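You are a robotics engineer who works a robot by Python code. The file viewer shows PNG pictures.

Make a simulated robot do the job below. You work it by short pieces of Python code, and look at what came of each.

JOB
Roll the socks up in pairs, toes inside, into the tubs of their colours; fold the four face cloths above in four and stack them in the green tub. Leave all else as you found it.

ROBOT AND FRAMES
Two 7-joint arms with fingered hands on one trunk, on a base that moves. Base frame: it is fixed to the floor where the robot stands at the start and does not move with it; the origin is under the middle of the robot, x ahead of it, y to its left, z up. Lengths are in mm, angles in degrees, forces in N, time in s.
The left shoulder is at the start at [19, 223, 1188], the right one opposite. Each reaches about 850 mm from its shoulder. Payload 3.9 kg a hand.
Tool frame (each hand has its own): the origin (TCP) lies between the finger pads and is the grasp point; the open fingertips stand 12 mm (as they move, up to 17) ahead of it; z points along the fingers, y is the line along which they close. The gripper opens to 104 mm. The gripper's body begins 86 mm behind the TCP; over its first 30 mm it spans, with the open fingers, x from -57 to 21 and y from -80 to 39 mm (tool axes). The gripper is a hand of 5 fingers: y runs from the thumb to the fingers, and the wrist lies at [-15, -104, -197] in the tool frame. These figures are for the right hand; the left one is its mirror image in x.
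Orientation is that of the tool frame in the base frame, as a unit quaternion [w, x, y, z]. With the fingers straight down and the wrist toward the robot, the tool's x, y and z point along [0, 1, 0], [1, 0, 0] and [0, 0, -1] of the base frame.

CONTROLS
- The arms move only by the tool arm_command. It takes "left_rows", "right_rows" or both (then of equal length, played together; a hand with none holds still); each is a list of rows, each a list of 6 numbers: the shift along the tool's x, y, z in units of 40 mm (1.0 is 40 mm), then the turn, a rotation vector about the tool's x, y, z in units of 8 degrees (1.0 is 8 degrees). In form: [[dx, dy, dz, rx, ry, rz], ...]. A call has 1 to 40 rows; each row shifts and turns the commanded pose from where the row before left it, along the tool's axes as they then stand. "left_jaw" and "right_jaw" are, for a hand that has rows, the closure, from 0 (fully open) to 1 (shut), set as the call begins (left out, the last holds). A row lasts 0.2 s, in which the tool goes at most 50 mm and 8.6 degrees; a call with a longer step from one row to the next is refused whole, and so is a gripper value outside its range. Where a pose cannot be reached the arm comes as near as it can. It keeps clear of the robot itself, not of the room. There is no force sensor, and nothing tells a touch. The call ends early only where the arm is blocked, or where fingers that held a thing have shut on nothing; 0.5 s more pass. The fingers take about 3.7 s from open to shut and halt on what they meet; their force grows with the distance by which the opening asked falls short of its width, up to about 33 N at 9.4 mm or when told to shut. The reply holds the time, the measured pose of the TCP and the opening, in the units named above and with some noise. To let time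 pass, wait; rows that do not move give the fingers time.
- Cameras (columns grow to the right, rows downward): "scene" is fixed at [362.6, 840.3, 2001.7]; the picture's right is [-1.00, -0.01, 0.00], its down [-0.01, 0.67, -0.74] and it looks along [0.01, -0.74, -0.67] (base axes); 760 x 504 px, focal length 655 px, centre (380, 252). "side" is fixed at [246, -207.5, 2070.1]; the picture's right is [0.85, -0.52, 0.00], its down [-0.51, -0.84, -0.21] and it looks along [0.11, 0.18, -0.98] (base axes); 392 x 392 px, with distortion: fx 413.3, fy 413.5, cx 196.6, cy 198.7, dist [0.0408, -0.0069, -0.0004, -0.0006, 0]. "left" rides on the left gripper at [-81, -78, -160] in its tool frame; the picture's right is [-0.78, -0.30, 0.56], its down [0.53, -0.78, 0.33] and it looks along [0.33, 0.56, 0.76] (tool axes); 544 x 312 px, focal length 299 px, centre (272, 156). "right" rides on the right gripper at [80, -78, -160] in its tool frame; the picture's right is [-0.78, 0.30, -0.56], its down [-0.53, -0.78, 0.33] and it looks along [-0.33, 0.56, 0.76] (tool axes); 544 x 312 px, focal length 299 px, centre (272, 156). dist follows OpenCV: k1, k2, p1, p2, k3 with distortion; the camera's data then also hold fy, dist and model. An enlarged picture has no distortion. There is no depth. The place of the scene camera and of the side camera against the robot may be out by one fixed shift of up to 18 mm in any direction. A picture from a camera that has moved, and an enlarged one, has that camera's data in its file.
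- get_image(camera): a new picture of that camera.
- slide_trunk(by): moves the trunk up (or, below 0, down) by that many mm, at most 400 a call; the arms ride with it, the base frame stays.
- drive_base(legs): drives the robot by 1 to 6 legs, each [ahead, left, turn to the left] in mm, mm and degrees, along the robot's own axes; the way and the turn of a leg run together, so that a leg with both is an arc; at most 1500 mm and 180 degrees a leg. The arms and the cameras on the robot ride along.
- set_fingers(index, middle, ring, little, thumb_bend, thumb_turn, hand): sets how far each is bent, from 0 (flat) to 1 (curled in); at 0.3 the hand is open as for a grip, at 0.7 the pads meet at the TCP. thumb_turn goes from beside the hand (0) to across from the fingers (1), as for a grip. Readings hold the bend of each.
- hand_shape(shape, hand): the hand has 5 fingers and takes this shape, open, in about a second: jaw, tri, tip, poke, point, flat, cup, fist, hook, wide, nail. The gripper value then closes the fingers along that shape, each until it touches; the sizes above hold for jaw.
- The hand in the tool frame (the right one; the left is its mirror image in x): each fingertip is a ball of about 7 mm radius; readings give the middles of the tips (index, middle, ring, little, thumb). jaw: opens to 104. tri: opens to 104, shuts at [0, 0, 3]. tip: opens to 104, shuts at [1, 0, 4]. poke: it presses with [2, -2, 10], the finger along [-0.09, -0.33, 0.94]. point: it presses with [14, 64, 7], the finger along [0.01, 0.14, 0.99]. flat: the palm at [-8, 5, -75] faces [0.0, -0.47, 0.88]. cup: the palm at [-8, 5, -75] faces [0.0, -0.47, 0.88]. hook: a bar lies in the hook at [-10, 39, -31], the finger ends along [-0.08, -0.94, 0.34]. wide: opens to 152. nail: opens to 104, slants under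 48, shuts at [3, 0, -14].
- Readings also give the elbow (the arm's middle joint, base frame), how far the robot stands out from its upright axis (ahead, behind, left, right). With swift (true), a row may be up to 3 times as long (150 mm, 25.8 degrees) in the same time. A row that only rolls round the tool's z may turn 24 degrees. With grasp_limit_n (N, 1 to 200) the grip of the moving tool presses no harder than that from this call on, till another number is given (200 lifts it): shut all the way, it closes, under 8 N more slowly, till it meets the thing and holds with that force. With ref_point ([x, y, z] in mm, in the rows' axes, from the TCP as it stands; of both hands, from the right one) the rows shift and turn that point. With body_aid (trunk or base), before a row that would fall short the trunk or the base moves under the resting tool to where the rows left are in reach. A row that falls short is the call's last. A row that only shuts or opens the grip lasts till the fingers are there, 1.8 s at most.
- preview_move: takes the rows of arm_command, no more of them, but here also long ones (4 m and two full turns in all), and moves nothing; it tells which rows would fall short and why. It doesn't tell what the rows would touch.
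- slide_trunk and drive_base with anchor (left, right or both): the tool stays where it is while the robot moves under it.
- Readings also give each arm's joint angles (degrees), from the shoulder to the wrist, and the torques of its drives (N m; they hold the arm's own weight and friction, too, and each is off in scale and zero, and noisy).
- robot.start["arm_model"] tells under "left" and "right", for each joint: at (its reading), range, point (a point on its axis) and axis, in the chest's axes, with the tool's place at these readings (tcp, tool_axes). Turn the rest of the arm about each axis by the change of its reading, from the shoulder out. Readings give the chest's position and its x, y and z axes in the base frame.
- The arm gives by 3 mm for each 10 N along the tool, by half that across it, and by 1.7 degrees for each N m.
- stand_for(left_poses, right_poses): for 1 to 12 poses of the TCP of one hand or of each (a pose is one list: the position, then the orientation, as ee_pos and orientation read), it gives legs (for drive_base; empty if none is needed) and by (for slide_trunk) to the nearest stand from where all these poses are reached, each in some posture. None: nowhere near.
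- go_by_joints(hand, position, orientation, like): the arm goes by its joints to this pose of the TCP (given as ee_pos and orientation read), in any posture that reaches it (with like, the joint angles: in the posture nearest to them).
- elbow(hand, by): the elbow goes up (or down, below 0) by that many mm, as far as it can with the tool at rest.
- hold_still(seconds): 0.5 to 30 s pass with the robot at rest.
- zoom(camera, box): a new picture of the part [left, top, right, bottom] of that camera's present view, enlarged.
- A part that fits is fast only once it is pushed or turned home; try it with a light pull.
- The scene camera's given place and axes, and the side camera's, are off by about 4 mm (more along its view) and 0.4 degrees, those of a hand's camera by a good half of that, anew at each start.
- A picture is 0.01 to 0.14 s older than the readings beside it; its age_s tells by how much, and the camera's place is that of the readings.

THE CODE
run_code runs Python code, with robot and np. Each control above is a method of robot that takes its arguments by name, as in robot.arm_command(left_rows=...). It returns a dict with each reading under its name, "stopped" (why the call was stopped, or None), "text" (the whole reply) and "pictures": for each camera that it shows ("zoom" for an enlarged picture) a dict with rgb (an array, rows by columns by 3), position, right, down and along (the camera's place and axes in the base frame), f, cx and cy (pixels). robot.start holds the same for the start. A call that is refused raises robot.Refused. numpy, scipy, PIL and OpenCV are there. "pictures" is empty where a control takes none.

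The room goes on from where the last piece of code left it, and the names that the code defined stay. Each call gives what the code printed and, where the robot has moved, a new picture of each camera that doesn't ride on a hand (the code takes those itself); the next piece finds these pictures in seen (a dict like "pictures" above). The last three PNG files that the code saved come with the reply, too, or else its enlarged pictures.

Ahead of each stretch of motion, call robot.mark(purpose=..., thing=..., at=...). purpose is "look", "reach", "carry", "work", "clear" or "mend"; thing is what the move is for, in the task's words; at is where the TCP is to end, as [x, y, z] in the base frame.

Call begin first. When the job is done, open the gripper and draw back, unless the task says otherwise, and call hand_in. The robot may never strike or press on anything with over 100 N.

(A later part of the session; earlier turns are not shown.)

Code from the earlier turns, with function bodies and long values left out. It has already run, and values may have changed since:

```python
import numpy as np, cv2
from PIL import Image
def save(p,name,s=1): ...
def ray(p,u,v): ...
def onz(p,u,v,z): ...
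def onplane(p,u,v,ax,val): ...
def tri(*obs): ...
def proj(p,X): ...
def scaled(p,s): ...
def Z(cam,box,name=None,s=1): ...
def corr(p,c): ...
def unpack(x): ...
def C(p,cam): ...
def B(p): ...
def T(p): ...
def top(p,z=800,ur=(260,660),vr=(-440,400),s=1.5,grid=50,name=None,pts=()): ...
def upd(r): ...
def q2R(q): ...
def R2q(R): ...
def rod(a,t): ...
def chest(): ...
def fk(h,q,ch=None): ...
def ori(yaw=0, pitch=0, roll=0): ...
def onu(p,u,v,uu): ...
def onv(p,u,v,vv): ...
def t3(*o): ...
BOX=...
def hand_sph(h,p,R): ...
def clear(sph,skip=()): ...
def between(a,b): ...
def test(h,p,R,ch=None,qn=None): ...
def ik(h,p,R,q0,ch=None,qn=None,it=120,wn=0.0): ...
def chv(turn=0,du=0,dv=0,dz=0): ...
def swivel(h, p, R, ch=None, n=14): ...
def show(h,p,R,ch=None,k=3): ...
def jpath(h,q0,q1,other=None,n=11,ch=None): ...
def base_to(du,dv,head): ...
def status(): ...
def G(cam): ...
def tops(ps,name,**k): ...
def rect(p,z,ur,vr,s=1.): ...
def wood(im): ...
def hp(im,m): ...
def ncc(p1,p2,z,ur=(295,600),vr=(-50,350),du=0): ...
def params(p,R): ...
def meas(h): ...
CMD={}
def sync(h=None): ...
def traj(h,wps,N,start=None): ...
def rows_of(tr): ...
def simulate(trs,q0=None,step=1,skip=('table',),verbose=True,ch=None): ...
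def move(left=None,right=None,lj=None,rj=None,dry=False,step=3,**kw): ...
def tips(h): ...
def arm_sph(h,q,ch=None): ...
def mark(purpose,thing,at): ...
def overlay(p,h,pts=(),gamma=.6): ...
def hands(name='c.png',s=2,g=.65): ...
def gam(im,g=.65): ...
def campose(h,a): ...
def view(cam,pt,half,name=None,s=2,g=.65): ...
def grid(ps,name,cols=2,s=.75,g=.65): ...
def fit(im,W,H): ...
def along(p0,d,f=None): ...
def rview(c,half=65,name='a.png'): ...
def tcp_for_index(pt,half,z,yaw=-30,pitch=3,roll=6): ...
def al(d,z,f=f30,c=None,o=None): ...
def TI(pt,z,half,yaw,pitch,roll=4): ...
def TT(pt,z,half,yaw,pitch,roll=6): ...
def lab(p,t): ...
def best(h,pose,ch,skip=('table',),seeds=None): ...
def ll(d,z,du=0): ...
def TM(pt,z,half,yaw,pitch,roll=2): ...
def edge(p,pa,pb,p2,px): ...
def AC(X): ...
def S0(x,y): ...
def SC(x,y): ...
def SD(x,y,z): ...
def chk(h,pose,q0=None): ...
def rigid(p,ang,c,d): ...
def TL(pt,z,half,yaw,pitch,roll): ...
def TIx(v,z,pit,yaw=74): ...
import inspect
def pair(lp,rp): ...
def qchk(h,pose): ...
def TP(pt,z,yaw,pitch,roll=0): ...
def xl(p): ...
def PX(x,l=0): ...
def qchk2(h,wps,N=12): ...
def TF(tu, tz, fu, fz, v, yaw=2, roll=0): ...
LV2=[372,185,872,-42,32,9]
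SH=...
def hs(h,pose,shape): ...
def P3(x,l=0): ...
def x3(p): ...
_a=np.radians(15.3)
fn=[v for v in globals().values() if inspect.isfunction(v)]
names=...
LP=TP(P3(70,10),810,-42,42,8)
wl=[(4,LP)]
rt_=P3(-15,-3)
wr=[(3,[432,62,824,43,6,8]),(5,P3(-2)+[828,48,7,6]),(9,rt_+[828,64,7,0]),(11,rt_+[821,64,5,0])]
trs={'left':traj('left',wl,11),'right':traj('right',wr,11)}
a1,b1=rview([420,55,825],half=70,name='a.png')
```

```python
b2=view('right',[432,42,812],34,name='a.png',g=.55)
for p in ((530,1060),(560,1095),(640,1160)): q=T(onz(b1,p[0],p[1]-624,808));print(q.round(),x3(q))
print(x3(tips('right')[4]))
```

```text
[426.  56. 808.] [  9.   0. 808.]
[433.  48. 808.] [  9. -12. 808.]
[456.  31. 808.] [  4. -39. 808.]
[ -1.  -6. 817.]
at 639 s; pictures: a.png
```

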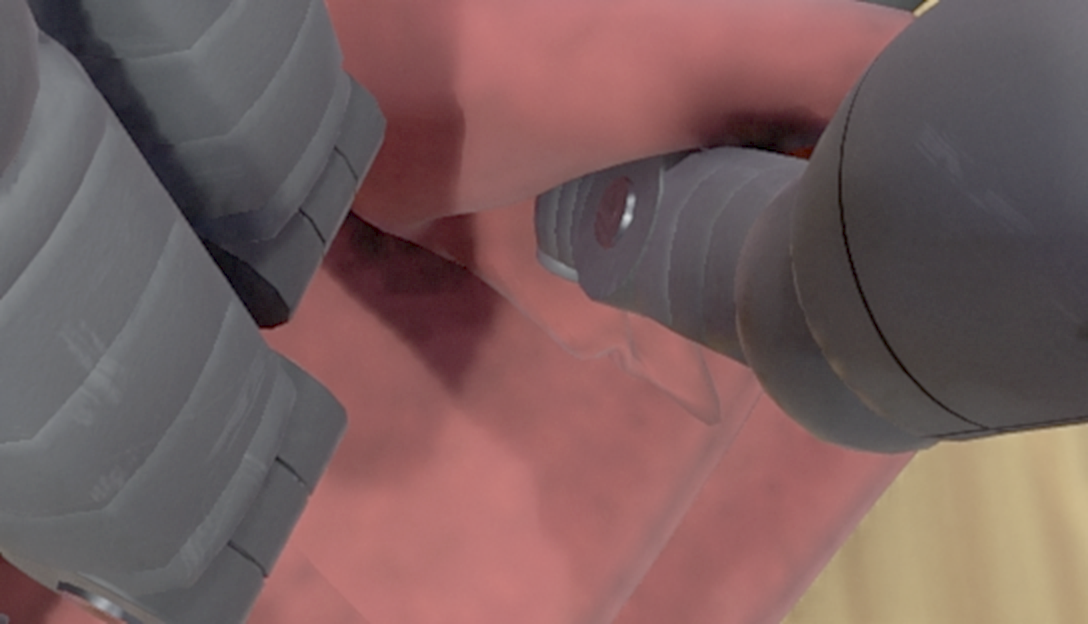

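```python
pm=np.array([449.2,73.0]);print(np.round(TM(pm,817,7.5,64,5,0),1),CMD['right'].round(1))
wr=[(2,TM(pm,817.5,12.5,64,-2,-1)),(5,TM(pm,817.5,21,63,-3,-2)),(8,TM(pm,817.5,29,62,-3,-2))]
simulate({'right':traj('right',wr,8)},step=2)
```

```text
[443.1  67.3 819.8  64.    5.    0. ] [445.  70. 821.  64.   5.   0.]
 0 r [ 63  39 -83  94  77 -40 -14] e0 [(34, 'shelf', 'wrist'), (49, 'bracket', 'wrist')] | (8, 'fm', 'thb')
 2 r [ 67  37 -85  94  73 -47  -9] e0 [(22, 'shelf', 'wrist'), (42, 'lowcloth', 'flange')] | (10, 'fm', 'thb')
 4 r [ 67  38 -85  96  71 -47  -7] e0 [(23, 'shelf', 'wrist'), (43, 'tubs', 'wrist')] | (10, 'fm', 'thb')
 6 r [ 67  39 -85  97  70 -47  -5] e0 [(25, 'shelf', 'wrist'), (44, 'tubs', 'wrist')] | (11, 'fm', 'thb')
 8 r [ 66  40 -85  98  70 -47  -4] e0 [(27, 'shelf', 'wrist'), (45, 'tubs', 'wrist')] | (12, 'fm', 'thb')
at 639 s; pictures: none, as the robot has not moved
```

```python
pm=np.array([450.5,74.5])
wr=[(2,TM(pm,818,12.5,64,-1,-2)),(5,TM(pm,818,21,63,-2.5,-3)),(8,TM(pm,818,29,62,-2.5,-3))]
mark('work','red socks: roll second turn',wr[-1][1])
r=move(right=wr,rj=0.577,grasp_limit_n=200)
print(tips('right')[[0,1,2,4]],tips('left')[0])
b1=view('right',[425,55,822],60,name='a.png',g=.6)
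sc=view('scene',[425,60,825],80,name='b.png')
sd=view('side',[425,60,825],80,name='c.png',g=.55)
```

```text
right at [433.3  51.3 821.8  61.9  -2.4  -2.9] off [-0.8  0.7 -0.8 -0.1  0.1  0.1] gap 43.7 elb [ 225. -283. 1074.]
[[442.3  79.8 816.4]
 [456.6  71.3 817. ]
 [471.3  63.8 822.9]
 [419.8  24.1 820.3]] [368.3  25.1 809. ]
at 642 s; pictures: scene, side, a.png, b.png, c.png
```

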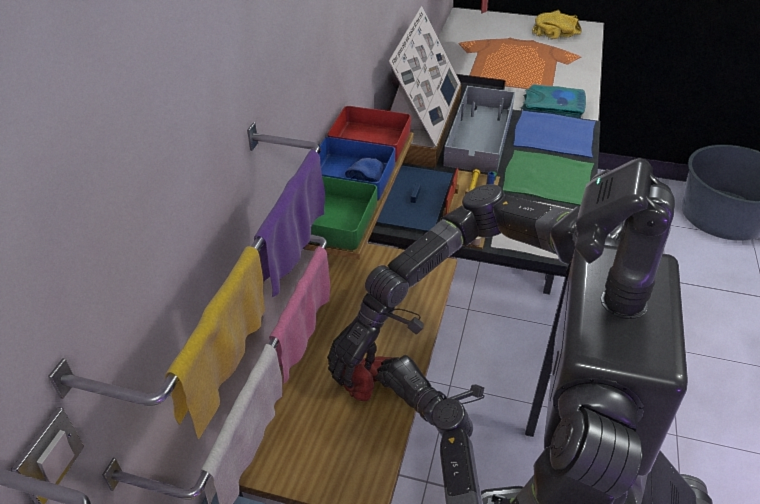

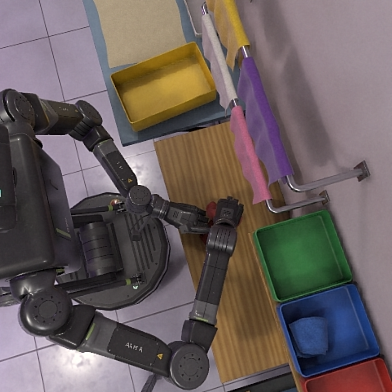

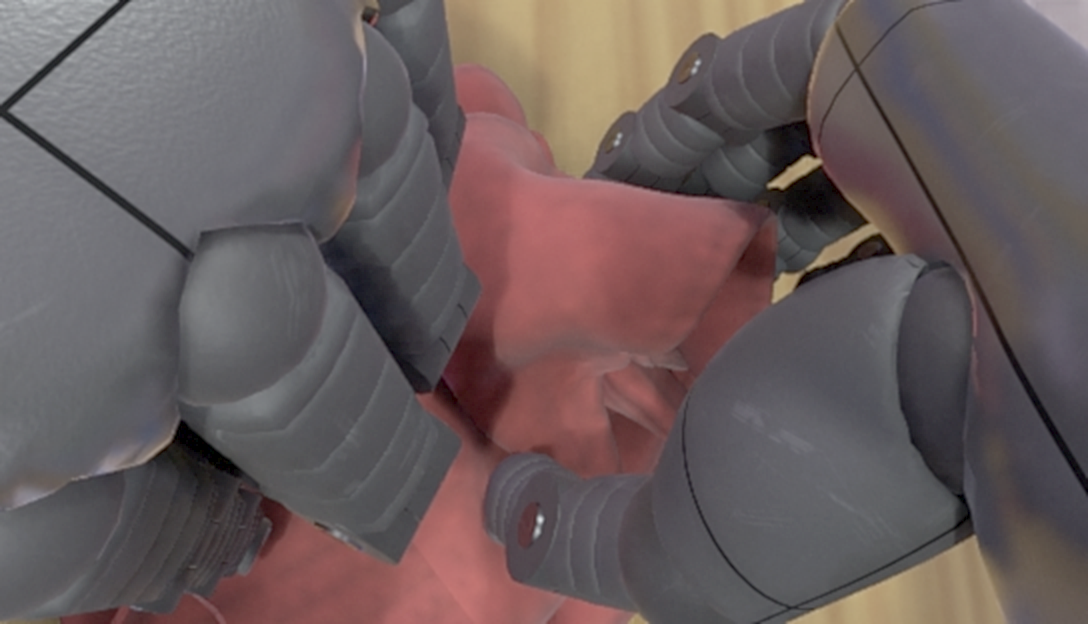

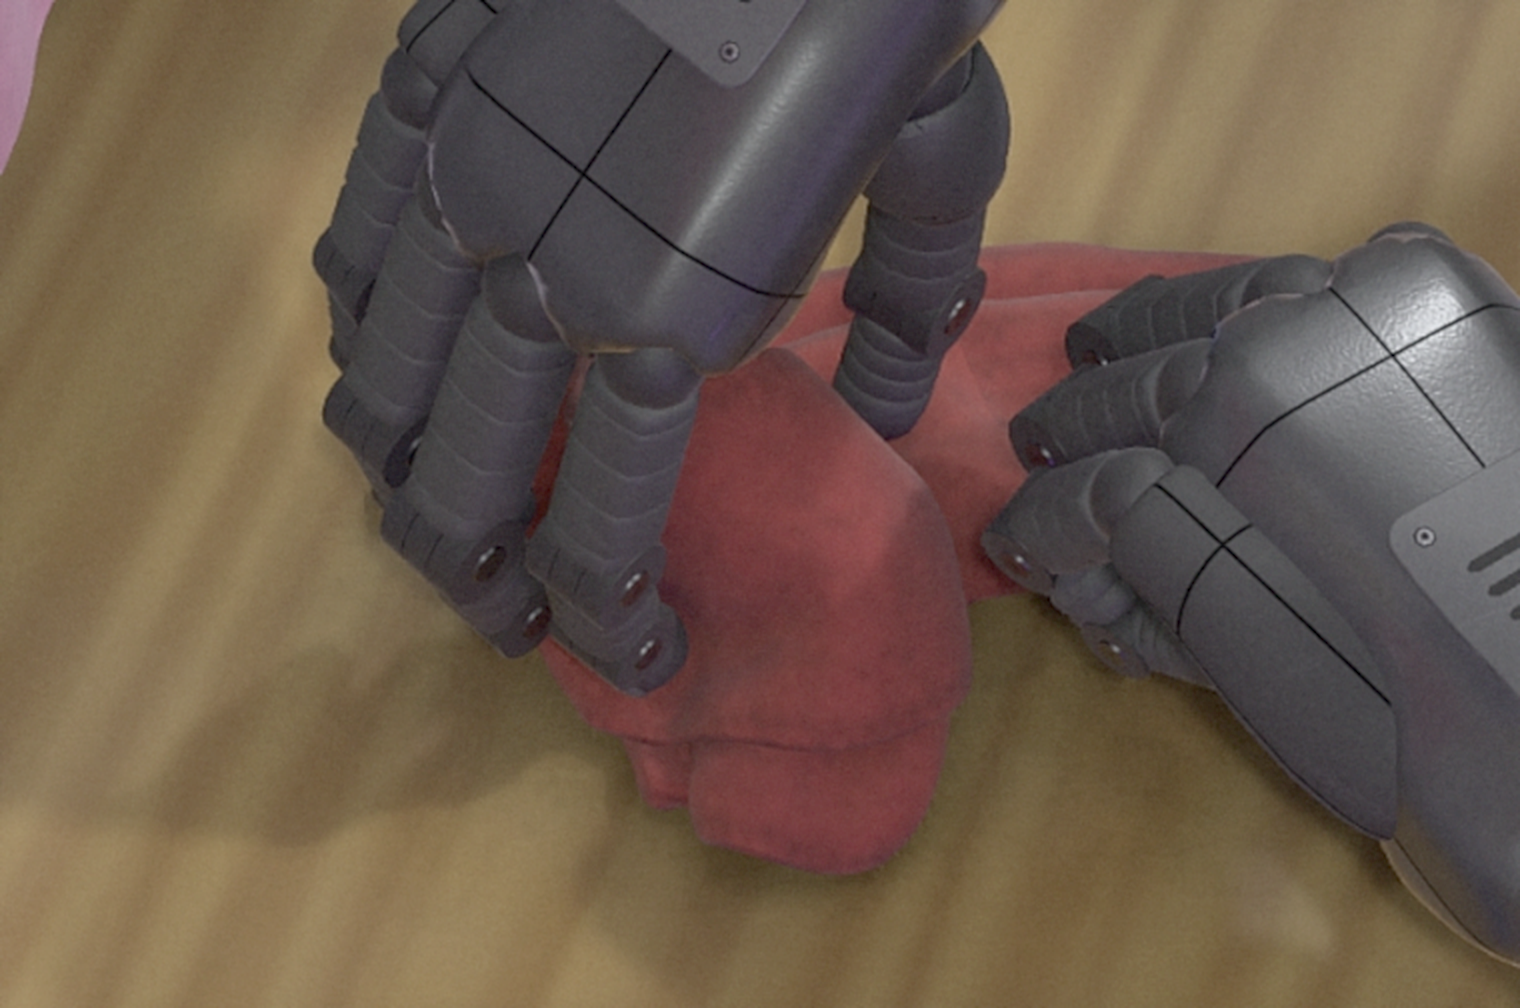

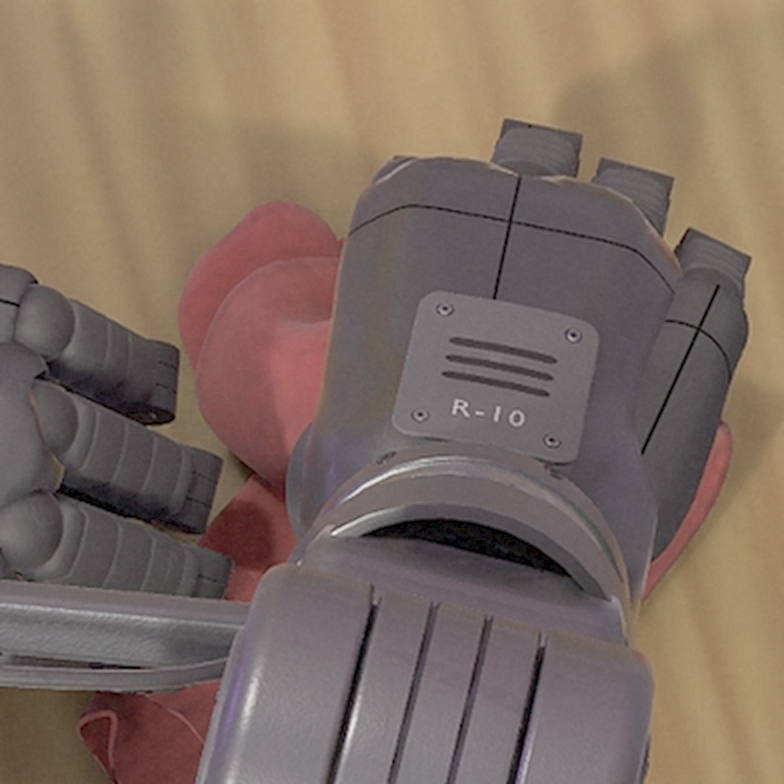

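```python
status()
print(CMD)
pl,pr=rview((425,60,825),110,name='a.png')
ps=Z('scene',[230,180,400,300],'b.png',1) if False else None
```

```text
left tcp [368.   27.8 811.2] gap 0.0 q [ 21  18 -71 104 -45 -38  66] elb [ 99. 444. 891.] [(-10, 'table', 'thm'), (40, 'ltable', 'fore'), (60, 'tray', 'fore')]
right tcp [433.3  51.3 821.8] gap 43.7 q [ 66  40 -85  99  67 -47  -3] elb [ 225. -283. 1074.] [(31, 'shelf', 'wrist'), (45, 'table', 'fm'), (49, 'tubs', 'wrist')]
t 641.6 base [-31.3 136.6] -15.6 chest z 1188.3 stopped None
{'left': array([367.77658208,  27.51584979, 809.10376792, -42.        ,
        42.        ,   8.        ]), 'right': array([434.1596953 ,  50.53993694, 822.59998051,  62.        ,
        -2.5       ,  -3.        ])}
at 642 s; pictures: a.png
```

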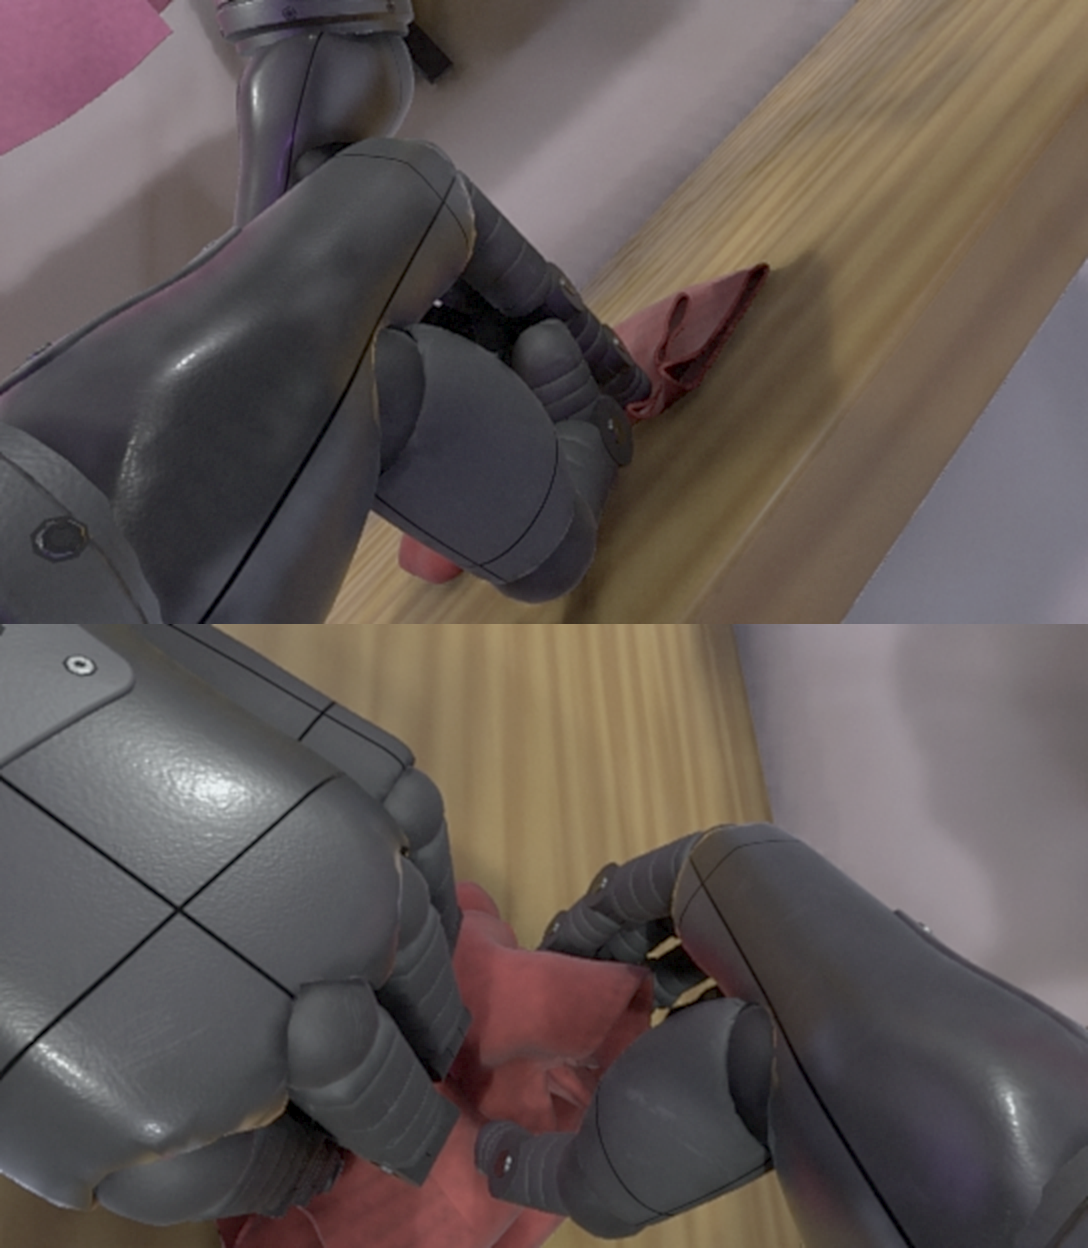

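```python
a=view('scene',(425,50,825),110,s=1);b=view('side',(425,50,825),120,s=1.3)
grid([a,b],'a.png',cols=2,s=1)
pr=G('right');save(gam(scaled(pr,2)['rgb'],.7),'b.png')
print(tips('right').round(),tips('left').round())
print(BOX)
```

```text
[[442.  80. 816.]
 [457.  71. 817.]
 [471.  64. 823.]
 [486.  60. 835.]
 [420.  24. 820.]] [[368.  25. 809.]
 [344.  53. 844.]
 [347.  70. 850.]
 [349.  82. 854.]
 [339.  38. 838.]]
{'wall': ([631, -2000, 0], [900, 2000, 3000]), 'table': ([289, -407, 760], [637, 355, 799.0]), 'shelf': ([447, -540, 1074], [637, -43, 1096]), 'tubs': ([452, -530, 1094], [630, -48, 1157]), 'lowcloth': ([492, 10, 1018], [525, 515, 1152]), 'lowrail': ([500, -24, 1132], [637, -4, 1150]), 'upcloth': ([490, 10, 1234], [525, 517, 1375]), 'uprail': ([500, -24, 1354], [637, -4, 1372]), 'ltable': ([190, 376, 790], [637, 1200, 835]), 'rtable': ([0, -1100, 760], [637, -446, 830]), 'tray': ([228, 392, 830], [520, 600, 903]), 'bracket': ([470, -102, 1066], [637, -78, 1076])}
at 642 s; pictures: b.png
```

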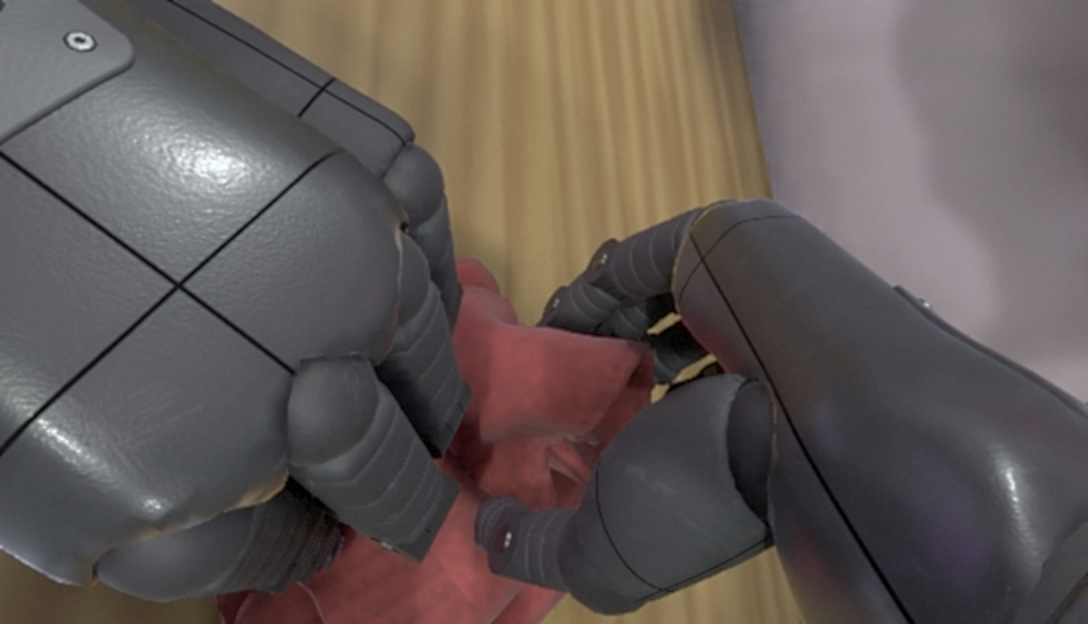

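View a.png

```text
The path a.png is not an absolute path, it should start with `/`. Maybe you meant /a.png?
```

```python
a=view('scene',(425,50,825),110,s=1);b=view('side',(425,50,825),120,s=1.3)
grid([a,b],'c.png',cols=2,s=1)
import os;print(os.getcwd(),os.listdir('.'))
```

```text
/workdir/runs/start0 ['now.json', '.link', '.new', 'a.png', '.mark', 'c.png', '.shown', 'printed.txt', 'pics', 'b.png']
at 642 s; pictures: none, as the robot has not moved
```

View /workdir/runs/start0/c.png

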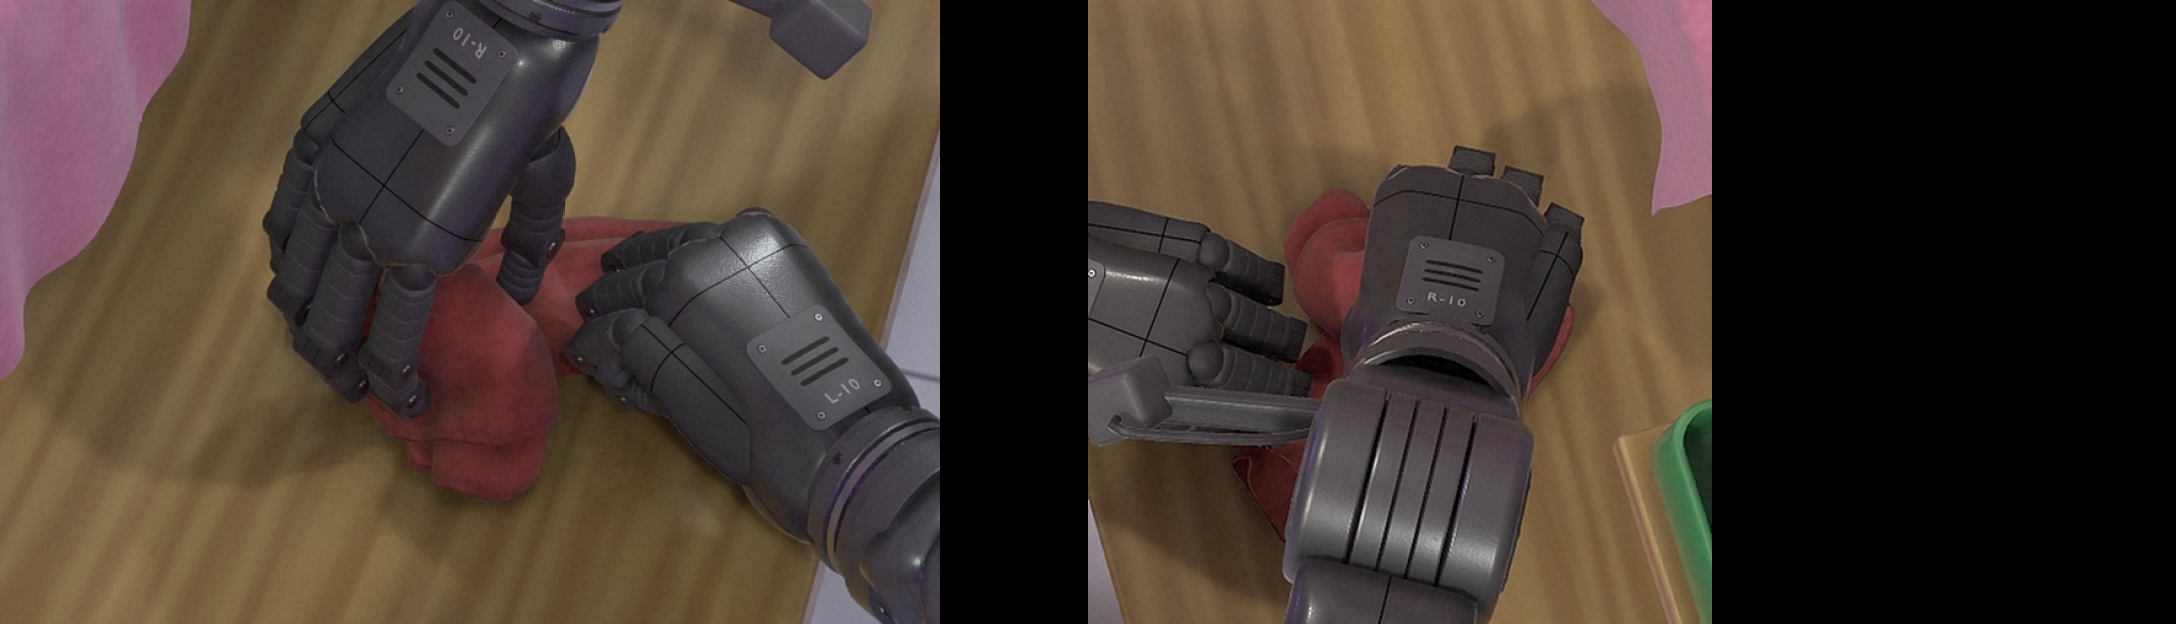

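```python
im=Image.open('c.png');print(im.size)
```

```text
(2176, 624)
at 642 s; pictures: none, as the robot has not moved
```

```python
R=T(ori(*CMD['right'][3:]).T).T
M=CMD['right'][:3]+R@np.array([-3,29,3.5]);print(M)
for yaw in(40,45,50):
  for pit in(-10,-15,-20):
    for roll in(-3,-8):
      for half in (29,18):
        p=TM(M[:2],M[2],half,yaw,pit,roll)
        q,sp=qchk2('right',[(6,p)],6)
        R=T(ori(*p[3:]).T).T;th=np.array(p[:3])+R@np.array([0,-half,3])
        print(yaw,pit,roll,half,np.round(p[:3]),'th',th.round(),q.round(),clear(sp,('table',))[:3])
```

```text
[450.5  74.5 818. ]
40 -10 -3 29 [427.  59. 826.] th [405.  40. 828.] [ 66.  35. -84. 102.  52. -63.  30.] [(51, 'shelf', 'wrist'), (58, 'lowcloth', 'heel'), (66, 'tubs', 'wrist')]
40 -10 -3 18 [435.  66. 824.] th [421.  54. 825.] [ 67.  33. -84.  99.  53. -63.  29.] [(50, 'shelf', 'fore'), (51, 'lowcloth', 'flange'), (64, 'tubs', 'fore')]
40 -10 -8 29 [427.  59. 826.] th [405.  40. 828.] [ 66.  33. -85. 103.  47. -66.  31.] [(64, 'lowcloth', 'heel'), (66, 'shelf', 'fore'), (79, 'tubs', 'fore')]
40 -10 -8 18 [435.  66. 824.] th [421.  54. 824.] [ 67.  32. -85. 101.  47. -66.  31.] [(59, 'lowcloth', 'heel'), (62, 'shelf', 'fore'), (75, 'tubs', 'fore')]
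40 -15 -3 29 [428.  59. 829.] th [406.  41. 833.] [ 69.  32. -85.  98.  57. -67.  28.] [(42, 'shelf', 'fore'), (46, 'lowcloth', 'flange'), (55, 'tubs', 'fore')]
40 -15 -3 18 [436.  66. 826.] th [422.  55. 828.] [ 69.  30. -85.  95.  57. -67.  27.] [(39, 'lowcloth', 'flange'), (39, 'shelf', 'fore'), (53, 'tubs', 'fore')]
40 -15 -8 29 [427.  60. 828.] th [406.  41. 833.] [ 69.  31. -86. 100.  52. -70.  29.] [(54, 'lowcloth', 'heel'), (55, 'shelf', 'fore'), (68, 'tubs', 'fore')]
40 -15 -8 18 [436.  66. 826.] th [422.  54. 827.] [ 69.  29. -86.  97.  52. -69.  29.] [(48, 'lowcloth', 'flange'), (52, 'shelf', 'fore'), (66, 'tubs', 'fore')]
40 -20 -3 29 [428.  60. 831.] th [407.  42. 838.] [ 71.  29. -86.  94.  62. -71.  26.] [(33, 'lowcloth', 'flange'), (34, 'shelf', 'fore'), (47, 'tubs', 'fore')]
40 -20 -3 18 [436.  67. 827.] th [423.  55. 831.] [ 71.  27. -86.  91.  62. -70.  25.] [(27, 'lowcloth', 'flange'), (33, 'shelf', 'fore'), (47, 'tubs', 'fore')]
40 -20 -8 29 [428.  60. 831.] th [407.  42. 838.] [ 71.  28. -87.  96.  57. -73.  27.] [(42, 'lowcloth', 'flange'), (48, 'shelf', 'fore'), (59, 'tubs', 'fore')]
40 -20 -8 18 [436.  67. 827.] th [423.  55. 830.] [ 71.  26. -87.  93.  57. -73.  26.] [(35, 'lowcloth', 'flange'), (45, 'shelf', 'fore'), (56, 'tubs', 'fore')]
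45 -10 -3 29 [428.  57. 826.] th [408.  36. 828.] [ 67.  35. -85. 101.  56. -61.  23.] [(43, 'shelf', 'wrist'), (55, 'lowcloth', 'flange'), (59, 'tubs', 'wrist')]
45 -10 -3 18 [436.  65. 824.] th [423.  52. 825.] [ 67.  33. -85.  98.  56. -60.  22.] [(43, 'shelf', 'wrist'), (48, 'lowcloth', 'flange'), (59, 'tubs', 'fore')]
45 -10 -8 29 [428.  57. 826.] th [408.  36. 828.] [ 67.  34. -86. 103.  50. -63.  25.] [(60, 'shelf', 'wrist'), (62, 'lowcloth', 'heel'), (74, 'tubs', 'fore')]
45 -10 -8 18 [436.  65. 824.] th [423.  52. 824.] [ 67.  32. -86. 100.  50. -63.  25.] [(57, 'lowcloth', 'flange'), (57, 'shelf', 'fore'), (71, 'tubs', 'fore')]
45 -15 -3 29 [429.  58. 829.] th [409.  37. 833.] [ 70.  32. -86.  97.  60. -65.  21.] [(37, 'shelf', 'fore'), (43, 'lowcloth', 'flange'), (50, 'tubs', 'fore')]
45 -15 -3 18 [437.  65. 826.] th [424.  52. 828.] [ 70.  30. -86.  95.  60. -65.  21.] [(34, 'shelf', 'fore'), (36, 'lowcloth', 'flange'), (49, 'tubs', 'fore')]
45 -15 -8 29 [429.  58. 828.] th [409.  37. 833.] [ 70.  31. -87.  99.  54. -67.  23.] [(50, 'shelf', 'fore'), (52, 'lowcloth', 'flange'), (63, 'tubs', 'fore')]
45 -15 -8 18 [436.  65. 826.] th [424.  52. 827.] [ 70.  29. -87.  97.  55. -67.  23.] [(46, 'lowcloth', 'flange'), (48, 'shelf', 'fore'), (62, 'tubs', 'fore')]
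45 -20 -3 29 [430.  58. 831.] th [410.  38. 838.] [ 72.  29. -87.  93.  64. -69.  20.] [(29, 'shelf', 'fore'), (31, 'lowcloth', 'flange'), (43, 'tubs', 'fore')]
45 -20 -3 18 [437.  66. 827.] th [425.  53. 831.] [ 72.  27. -87.  91.  64. -69.  19.] [(25, 'lowcloth', 'flange'), (29, 'shelf', 'fore'), (43, 'tubs', 'fore')]
45 -20 -8 29 [430.  58. 831.] th [410.  38. 838.] [ 72.  28. -88.  95.  59. -71.  21.] [(40, 'lowcloth', 'flange'), (44, 'shelf', 'fore'), (56, 'tubs', 'fore')]
45 -20 -8 18 [437.  66. 827.] th [424.  53. 830.] [ 72.  26. -88.  93.  59. -71.  21.] [(34, 'lowcloth', 'flange'), (43, 'shelf', 'fore'), (54, 'tubs', 'fore')]
50 -10 -3 29 [430.  55. 826.] th [412.  33. 828.] [ 68.  36. -85.  99.  59. -59.  16.] [(36, 'shelf', 'wrist'), (50, 'lowcloth', 'flange'), (52, 'tubs', 'wrist')]
50 -10 -3 18 [437.  63. 824.] th [425.  49. 825.] [ 68.  34. -85.  97.  59. -59.  16.] [(37, 'shelf', 'wrist'), (44, 'lowcloth', 'flange'), (53, 'tubs', 'wrist')]
50 -10 -8 29 [430.  55. 826.] th [411.  33. 828.] [ 68.  35. -86. 102.  53. -61.  19.] [(52, 'shelf', 'wrist'), (60, 'lowcloth', 'heel'), (67, 'tubs', 'wrist')]
50 -10 -8 18 [437.  64. 824.] th [425.  49. 824.] [ 68.  33. -86. 100.  53. -61.  18.] [(52, 'shelf', 'fore'), (54, 'lowcloth', 'flange'), (66, 'tubs', 'fore')]
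50 -15 -3 29 [431.  56. 829.] th [412.  34. 833.] [ 70.  32. -86.  96.  63. -64.  15.] [(32, 'shelf', 'fore'), (39, 'lowcloth', 'flange'), (46, 'tubs', 'fore')]
50 -15 -3 18 [437.  64. 826.] th [426.  50. 828.] [ 70.  31. -86.  94.  63. -63.  15.] [(30, 'shelf', 'fore'), (33, 'lowcloth', 'flange'), (44, 'tubs', 'fore')]
50 -15 -8 29 [430.  56. 828.] th [412.  34. 833.] [ 70.  32. -87.  99.  57. -65.  17.] [(45, 'shelf', 'fore'), (49, 'lowcloth', 'flange'), (58, 'tubs', 'fore')]
50 -15 -8 18 [437.  64. 826.] th [426.  50. 827.] [ 70.  30. -87.  96.  57. -65.  17.] [(43, 'shelf', 'fore'), (44, 'lowcloth', 'flange'), (57, 'tubs', 'fore')]
50 -20 -3 29 [431.  57. 831.] th [413.  35. 838.] [ 72.  29. -87.  93.  66. -68.  14.] [(25, 'shelf', 'fore'), (28, 'lowcloth', 'flange'), (39, 'tubs', 'fore')]
50 -20 -3 18 [438.  64. 827.] th [427.  51. 831.] [ 72.  27. -87.  90.  66. -68.  13.] [(23, 'lowcloth', 'flange'), (26, 'shelf', 'fore'), (40, 'tubs', 'fore')]
50 -20 -8 29 [431.  57. 831.] th [413.  35. 838.] [ 72.  29. -88.  95.  61. -70.  16.] [(38, 'lowcloth', 'flange'), (40, 'shelf', 'fore'), (52, 'tubs', 'fore')]
50 -20 -8 18 [438.  65. 827.] th [426.  51. 830.] [ 72.  27. -88.  93.  61. -69.  15.] [(33, 'lowcloth', 'flange'), (40, 'shelf', 'fore'), (52, 'tubs', 'fore')]
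at 642 s; pictures: none, as the robot has not moved
```

```python
print(SH.keys())
print(robot.start['arm_model']['right'] if False else [j['range'] for j in robot.start['arm_model']['right']['joints']] if 'joints' in robot.start['arm_model']['right'] else robot.start['arm_model']['right'].keys())
p1=TM(M[:2],817,29,43,-17,-3)
L=hs('left',CMD['left'],'poke')
for p in (CMD['right'],p1):
    R=T(ori(*p[3:]).T).T;th=np.array(p[:3])+R@np.array([0,-29,3])
    d=np.linalg.norm(L[0]-th,axis=1)-L[1]-9;i=np.argsort(d)[:3];print(th.round(),[(L[2][k],L[0][k].round(),round(d[k])) for k in i])
    print(between(L,hs('right',p,'shut')))
move(right=[(5,p1)],dry=True,step=1)
```

```text
dict_keys(['poke', 'shut'])
dict_keys(['at', 'range', 'point', 'axis', 'slides', 'tcp', 'tool_axes'])
[421.  25. 821.] [('tip', array([374.,  22., 810.]), 31), ('dip', array([365.,  23., 830.]), 38), ('pip', array([378.,  51., 858.]), 43)]
(25, 'pip', 'thm')
[408.  39. 834.] [('pip', array([378.,  51., 858.]), 21), ('pip', array([370.,  34., 857.]), 25), ('dip', array([365.,  23., 830.]), 28)]
(18, 'pip', 'thm')
max step 3.4 7.1
 0 r [ 66  40 -85  99  68 -47  -3] e0 [(29, 'shelf', 'wrist'), (48, 'tubs', 'wrist')] | (11, 'fm', 'thb')
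 1 r [ 66  39 -85  99  66 -49   0] e0 [(29, 'shelf', 'wrist'), (47, 'tubs', 'wrist')] | (10, 'fm', 'thb')
 2 r [ 67  37 -85  99  62 -54   8] e0 [(30, 'shelf', 'wrist'), (48, 'tubs', 'wrist')] | (8, 'fm', 'thb')
 3 r [ 69  34 -86  98  60 -61  16] e0 [(35, 'shelf', 'wrist'), (46, 'lowcloth', 'flange')] | (0, 'fm', 'thm')
 4 r [ 70  32 -86  97  60 -65  21] e0 [(36, 'shelf', 'fore'), (41, 'lowcloth', 'flange')] | (-7, 'fm', 'thm')
 5 r [ 70  31 -86  96  60 -67  23] e0 [(35, 'shelf', 'fore'), (39, 'lowcloth', 'flange')] | (-9, 'fm', 'thm')
every row is in reach
right fingertips at the last pose, as now bent (base frame): [[449.0, -39.0, 815.0], [457.0, -54.0, 816.0], [466.0, -68.0, 821.0], [478.0, -78.0, 832.0], [402.0, -70.0, 833.0]]
at 642 s; pictures: scene, side
```

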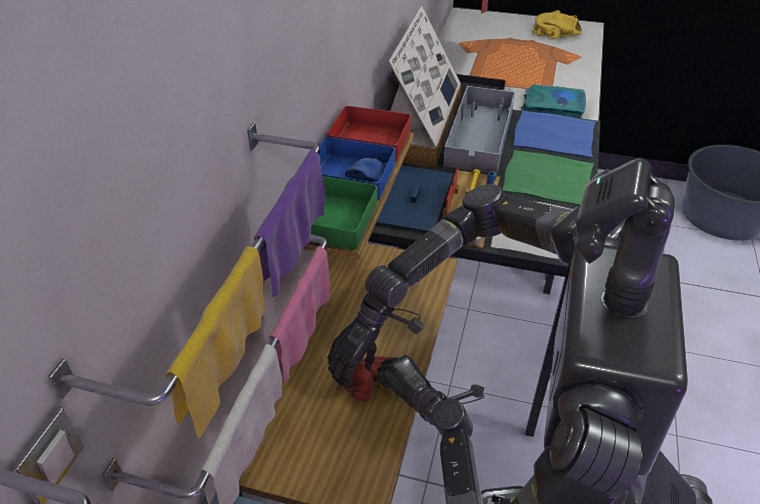

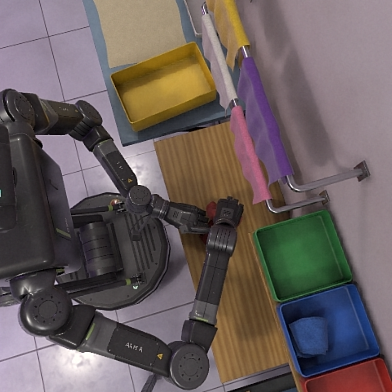

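```python
mark('reach','red socks (regrip the roll)',p1)
r=move(right=[(5,p1)])
print(tips('right').round())
a=view('scene',(425,50,825),100,s=1);b=view('right',(425,55,825),85)
grid([a,b],'a.png',cols=1,s=1)
```

```text
right at [427.8  59.1 827.9  43.  -16.8  -2.9] off [-1.   0.5 -0.8  0.   0.2  0.1] gap 43.7 elb [ 258. -239. 1083.]
[[444.  82. 815.]
 [455.  69. 816.]
 [467.  58. 822.]
 [482.  52. 833.]
 [407.  38. 834.]]
at 643 s; pictures: scene, side, a.png
```

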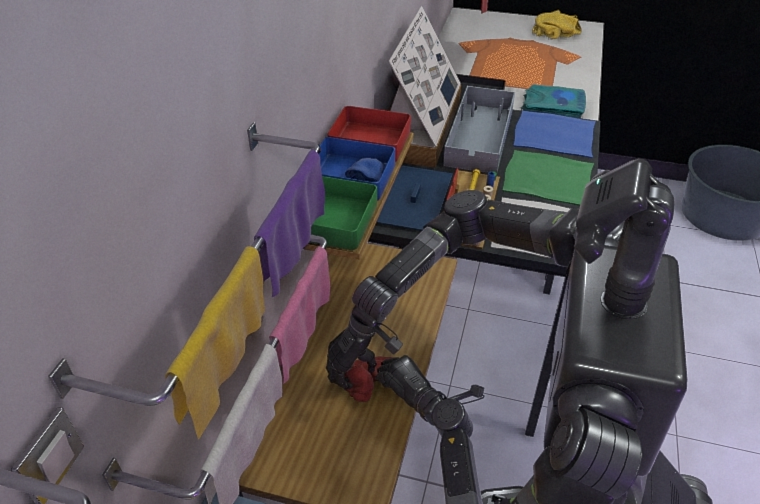

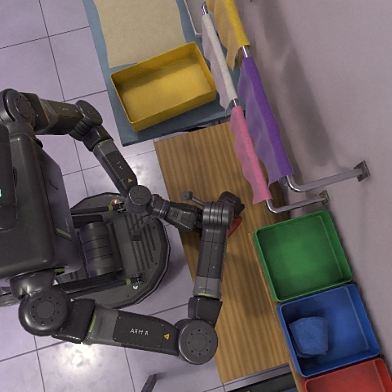

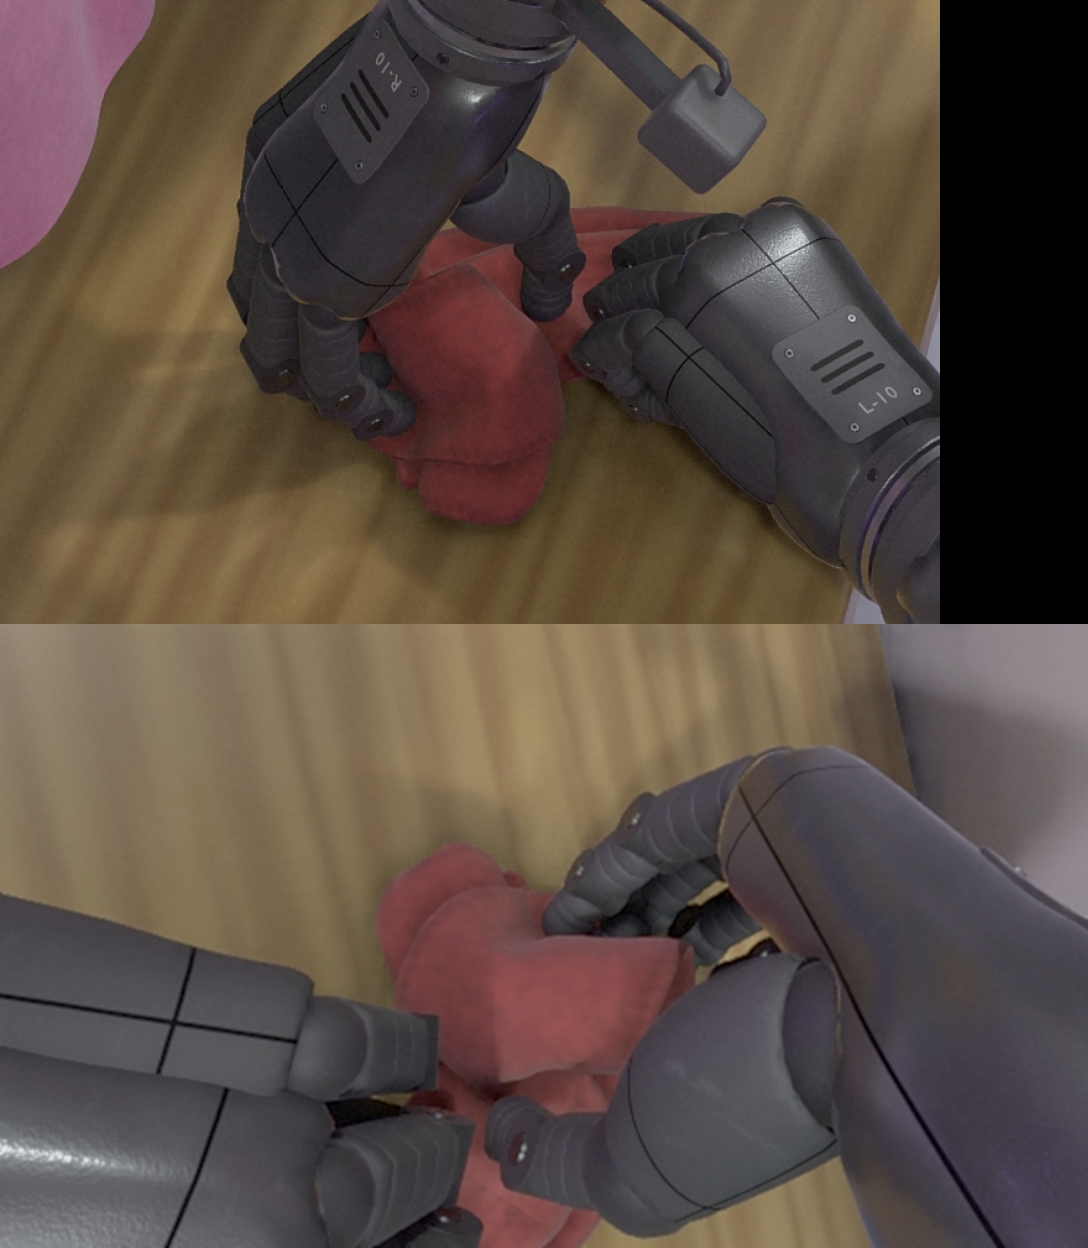

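```python
p2=TM(M[:2],818,17,43,-15,-3)
mark('work','red socks (grip the roll)',p2)
r=move(right=[(1,CMD['right']),(8,p2)],rj=1-20/104,grasp_limit_n=5)
print(tips('right').round())
a=view('scene',(425,50,825),100,s=1);b=view('right',(425,55,825),85)
grid([a,b],'a.png',cols=1,s=1)
```

```text
right at [435.6  66.8 824.8  43.1 -15.2  -3.1] off [-1.3  0.6 -0.8  0.1 -0.2 -0.1] gap 18.5 elb [ 259. -234. 1079.]
[[441.  80. 819.]
 [454.  70. 818.]
 [462.  54. 822.]
 [476.  48. 835.]
 [426.  57. 827.]]
at 646 s; pictures: scene, side, a.png
```

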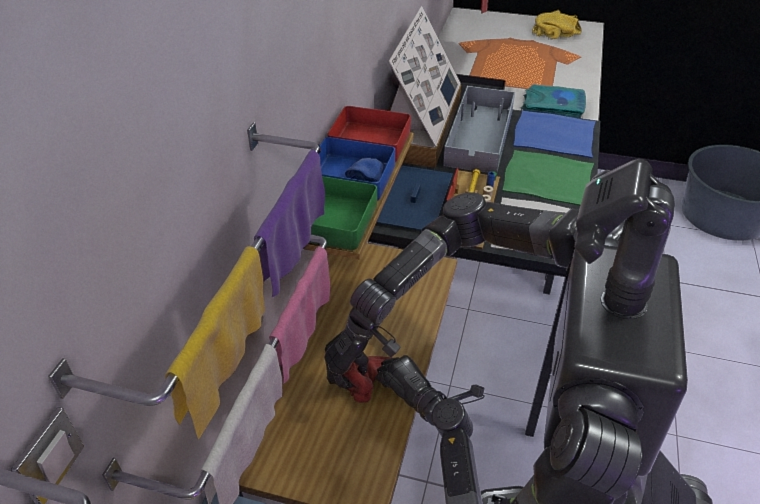

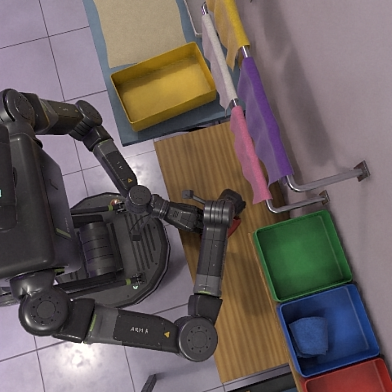

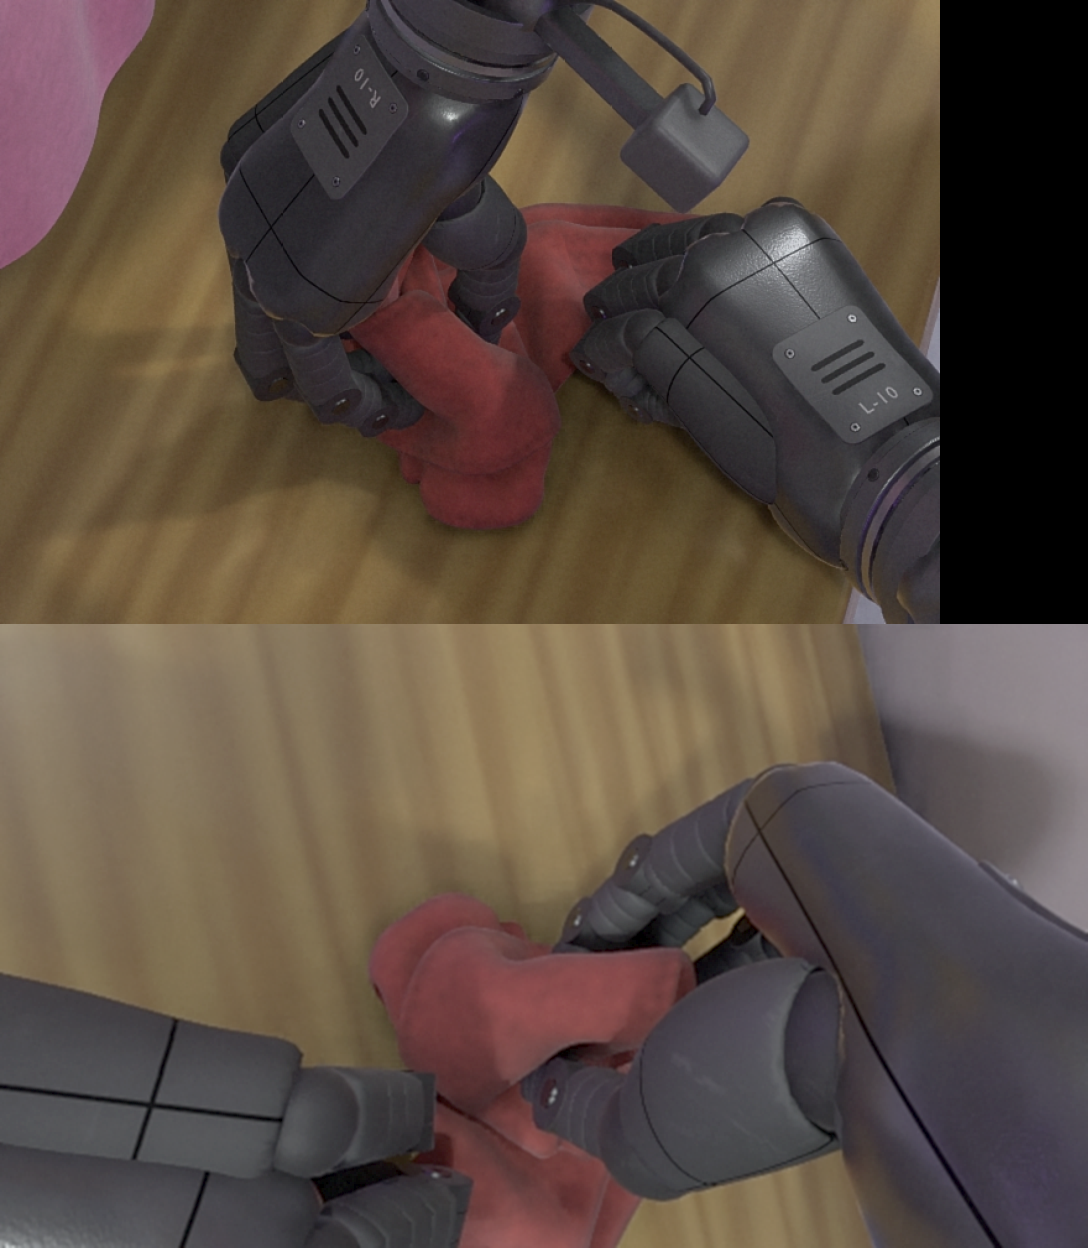

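```python
d=np.array([-np.cos(np.radians(41)),-np.sin(np.radians(41))])
c0=CMD['right'][:2].copy()
def RP(x,z,yaw,pit,roll): return list(c0+d*x)+[z,yaw,pit,roll]
WR=[(3,RP(0,827,43,-13,-3)),(8,RP(13,833,39,13,-2)),(13,RP(30,829,35,40,0))]
WL=[(2,[362,33,824,-42,40,8]),(5,[352,100,850,-42,36,9]),(9,LV2)]
trs=move(left=WL,right=WR,dry=True,step=1)
for i in range(0,14,2): print(i,between(hs('left',trs['left'][i],'poke'),hs('right',trs['right'][i],'shut')))
print(robot.start['arm_model']['right']['range'])
```

```text
max step 29.6 7.2
 0 l [ 21  18 -71 104 -45 -38  65] e0 [(40, 'ltable', 'fore'), (61, 'tray', 'fore')] | r [ 70  30 -86  95  59 -65  23] e0 [(36, 'shelf', 'fore'), (37, 'lowcloth', 'flange')] | (-7, 'fm', 'thm')
 1 l [ 22  19 -71 105 -42 -40  64] e0 [(40, 'ltable', 'fore'), (58, 'tray', 'fore')] | r [ 70  30 -86  95  59 -65  24] e0 [(36, 'shelf', 'fore'), (37, 'lowcloth', 'flange')] | (-5, 'fm', 'thm')
 2 l [ 23  20 -72 108 -38 -43  61] e0 [(42, 'ltable', 'fore'), (53, 'tray', 'fore')] | r [ 70  31 -86  96  59 -64  24] e0 [(37, 'shelf', 'fore'), (39, 'lowcloth', 'flange')] | (-2, 'lit', 'thb')
 3 l [ 24  22 -72 112 -34 -45  58] e0 [(45, 'ltable', 'elb'), (50, 'tray', 'fore')] | r [ 69  31 -86  96  58 -64  24] e0 [(39, 'shelf', 'fore'), (41, 'lowcloth', 'flange')] | (2, 'fm', 'thb')
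 4 l [ 25  27 -72 117 -31 -47  57] e0 [(47, 'tray', 'fore'), (52, 'ltable', 'elb')] | r [ 68  33 -85  99  56 -62  26] e0 [(44, 'shelf', 'fore'), (47, 'lowcloth', 'flange')] | (14, 'fm', 'thb')
 5 l [ 26  31 -72 122 -27 -48  56] e0 [(47, 'tray', 'fore'), (61, 'ltable', 'elb')] | r [ 66  36 -85 102  51 -58  29] e0 [(49, 'shelf', 'wrist'), (57, 'lowcloth', 'heel')] | (24, 'fm', 'thb')
 6 l [ 27  36 -71 125 -23 -48  55] e0 [(44, 'tray', 'fore'), (73, 'ltable', 'elb')] | r [ 63  40 -84 107  44 -53  33] e0 [(62, 'shelf', 'wrist'), (69, 'lowcloth', 'heel')] | (38, 'fm', 'palm')
 7 l [ 29  41 -70 127 -18 -46  55] e0 [(48, 'tray', 'fore'), (89, 'ltable', 'elb')] | r [ 59  43 -82 110  35 -48  38] e0 [(82, 'lowcloth', 'palm'), (82, 'shelf', 'wrist')] | (53, 'fm', 'kn')
 8 l [ 31  45 -69 128 -14 -45  55] e0 [(48, 'tray', 'fore'), (104, 'ltable', 'fore')] | r [ 54  46 -80 113  27 -43  43] e0 [(92, 'lowcloth', 'palm'), (103, 'shelf', 'wrist')] | (67, 'fm', 'kn')
 9 l [ 32  47 -69 128 -13 -44  55] e0 [(50, 'tray', 'fore'), (106, 'lowcloth', 'lit')] | r [ 48  48 -77 114  16 -38  48] e0 [(103, 'lowcloth', 'kn'), (123, 'shelf', 'flange')] | (77, 'fm', 'kn')
10 l [ 32  47 -69 128 -13 -44  55] e0 [(50, 'tray', 'fore'), (106, 'lowcloth', 'lit')] | r [ 39  49 -71 115   3 -32  55] e0 [(110, 'lowcloth', 'kn'), (141, 'shelf', 'heel')] | (83, 'fm', 'kn')
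11 l [ 32  47 -69 128 -13 -44  55] e0 [(50, 'tray', 'fore'), (106, 'lowcloth', 'lit')] | r [ 29  49 -63 114 -11 -26  61] e0 [(118, 'lowcloth', 'kn'), (143, 'rtable', 'elb')] | (90, 'fm', 'kn')
12 l [ 32  47 -69 128 -13 -44  55] e0 [(50, 'tray', 'fore'), (106, 'lowcloth', 'lit')] | r [ 20  47 -55 113 -21 -20  66] e0 [(121, 'lowcloth', 'lit'), (132, 'rtable', 'elb')] | (94, 'fm', 'fm')
13 l [ 32  47 -69 128 -13 -44  55] e0 [(50, 'tray', 'fore'), (106, 'lowcloth', 'lit')] | r [ 16  46 -51 113 -25 -18  67] e0 [(122, 'lowcloth', 'lit'), (129, 'rtable', 'elb')] | (94, 'fm', 'fm')
every row is in reach
left fingertips at the last pose, as now bent (base frame): [[408.0, 78.0, 869.0], [394.0, 106.0, 910.0], [402.0, 121.0, 917.0], [408.0, 131.0, 922.0], [385.0, 95.0, 903.0]]
right fingertips at the last pose, as now bent (base frame): [[422.0, -54.0, 835.0], [428.0, -69.0, 836.0], [429.0, -86.0, 834.0], [427.0, -103.0, 845.0], [402.0, -67.0, 817.0]]
0 (22, 'pip', 'thm')
2 (22, 'pip', 'thb')
4 (31, 'pip', 'thb')
6 (52, 'kn', 'cam')
8 (82, 'pip', 'kn')
10 (97, 'pip', 'kn')
12 (107, 'pip', 'kn')
[[-66.0, 170.0], [-23.0, 147.0], [-147.0, 147.0], [2.0, 144.0], [-164.0, 164.0], [-115.0, 115.0], [-172.0, 172.0]]
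at 646 s; pictures: scene, side
```

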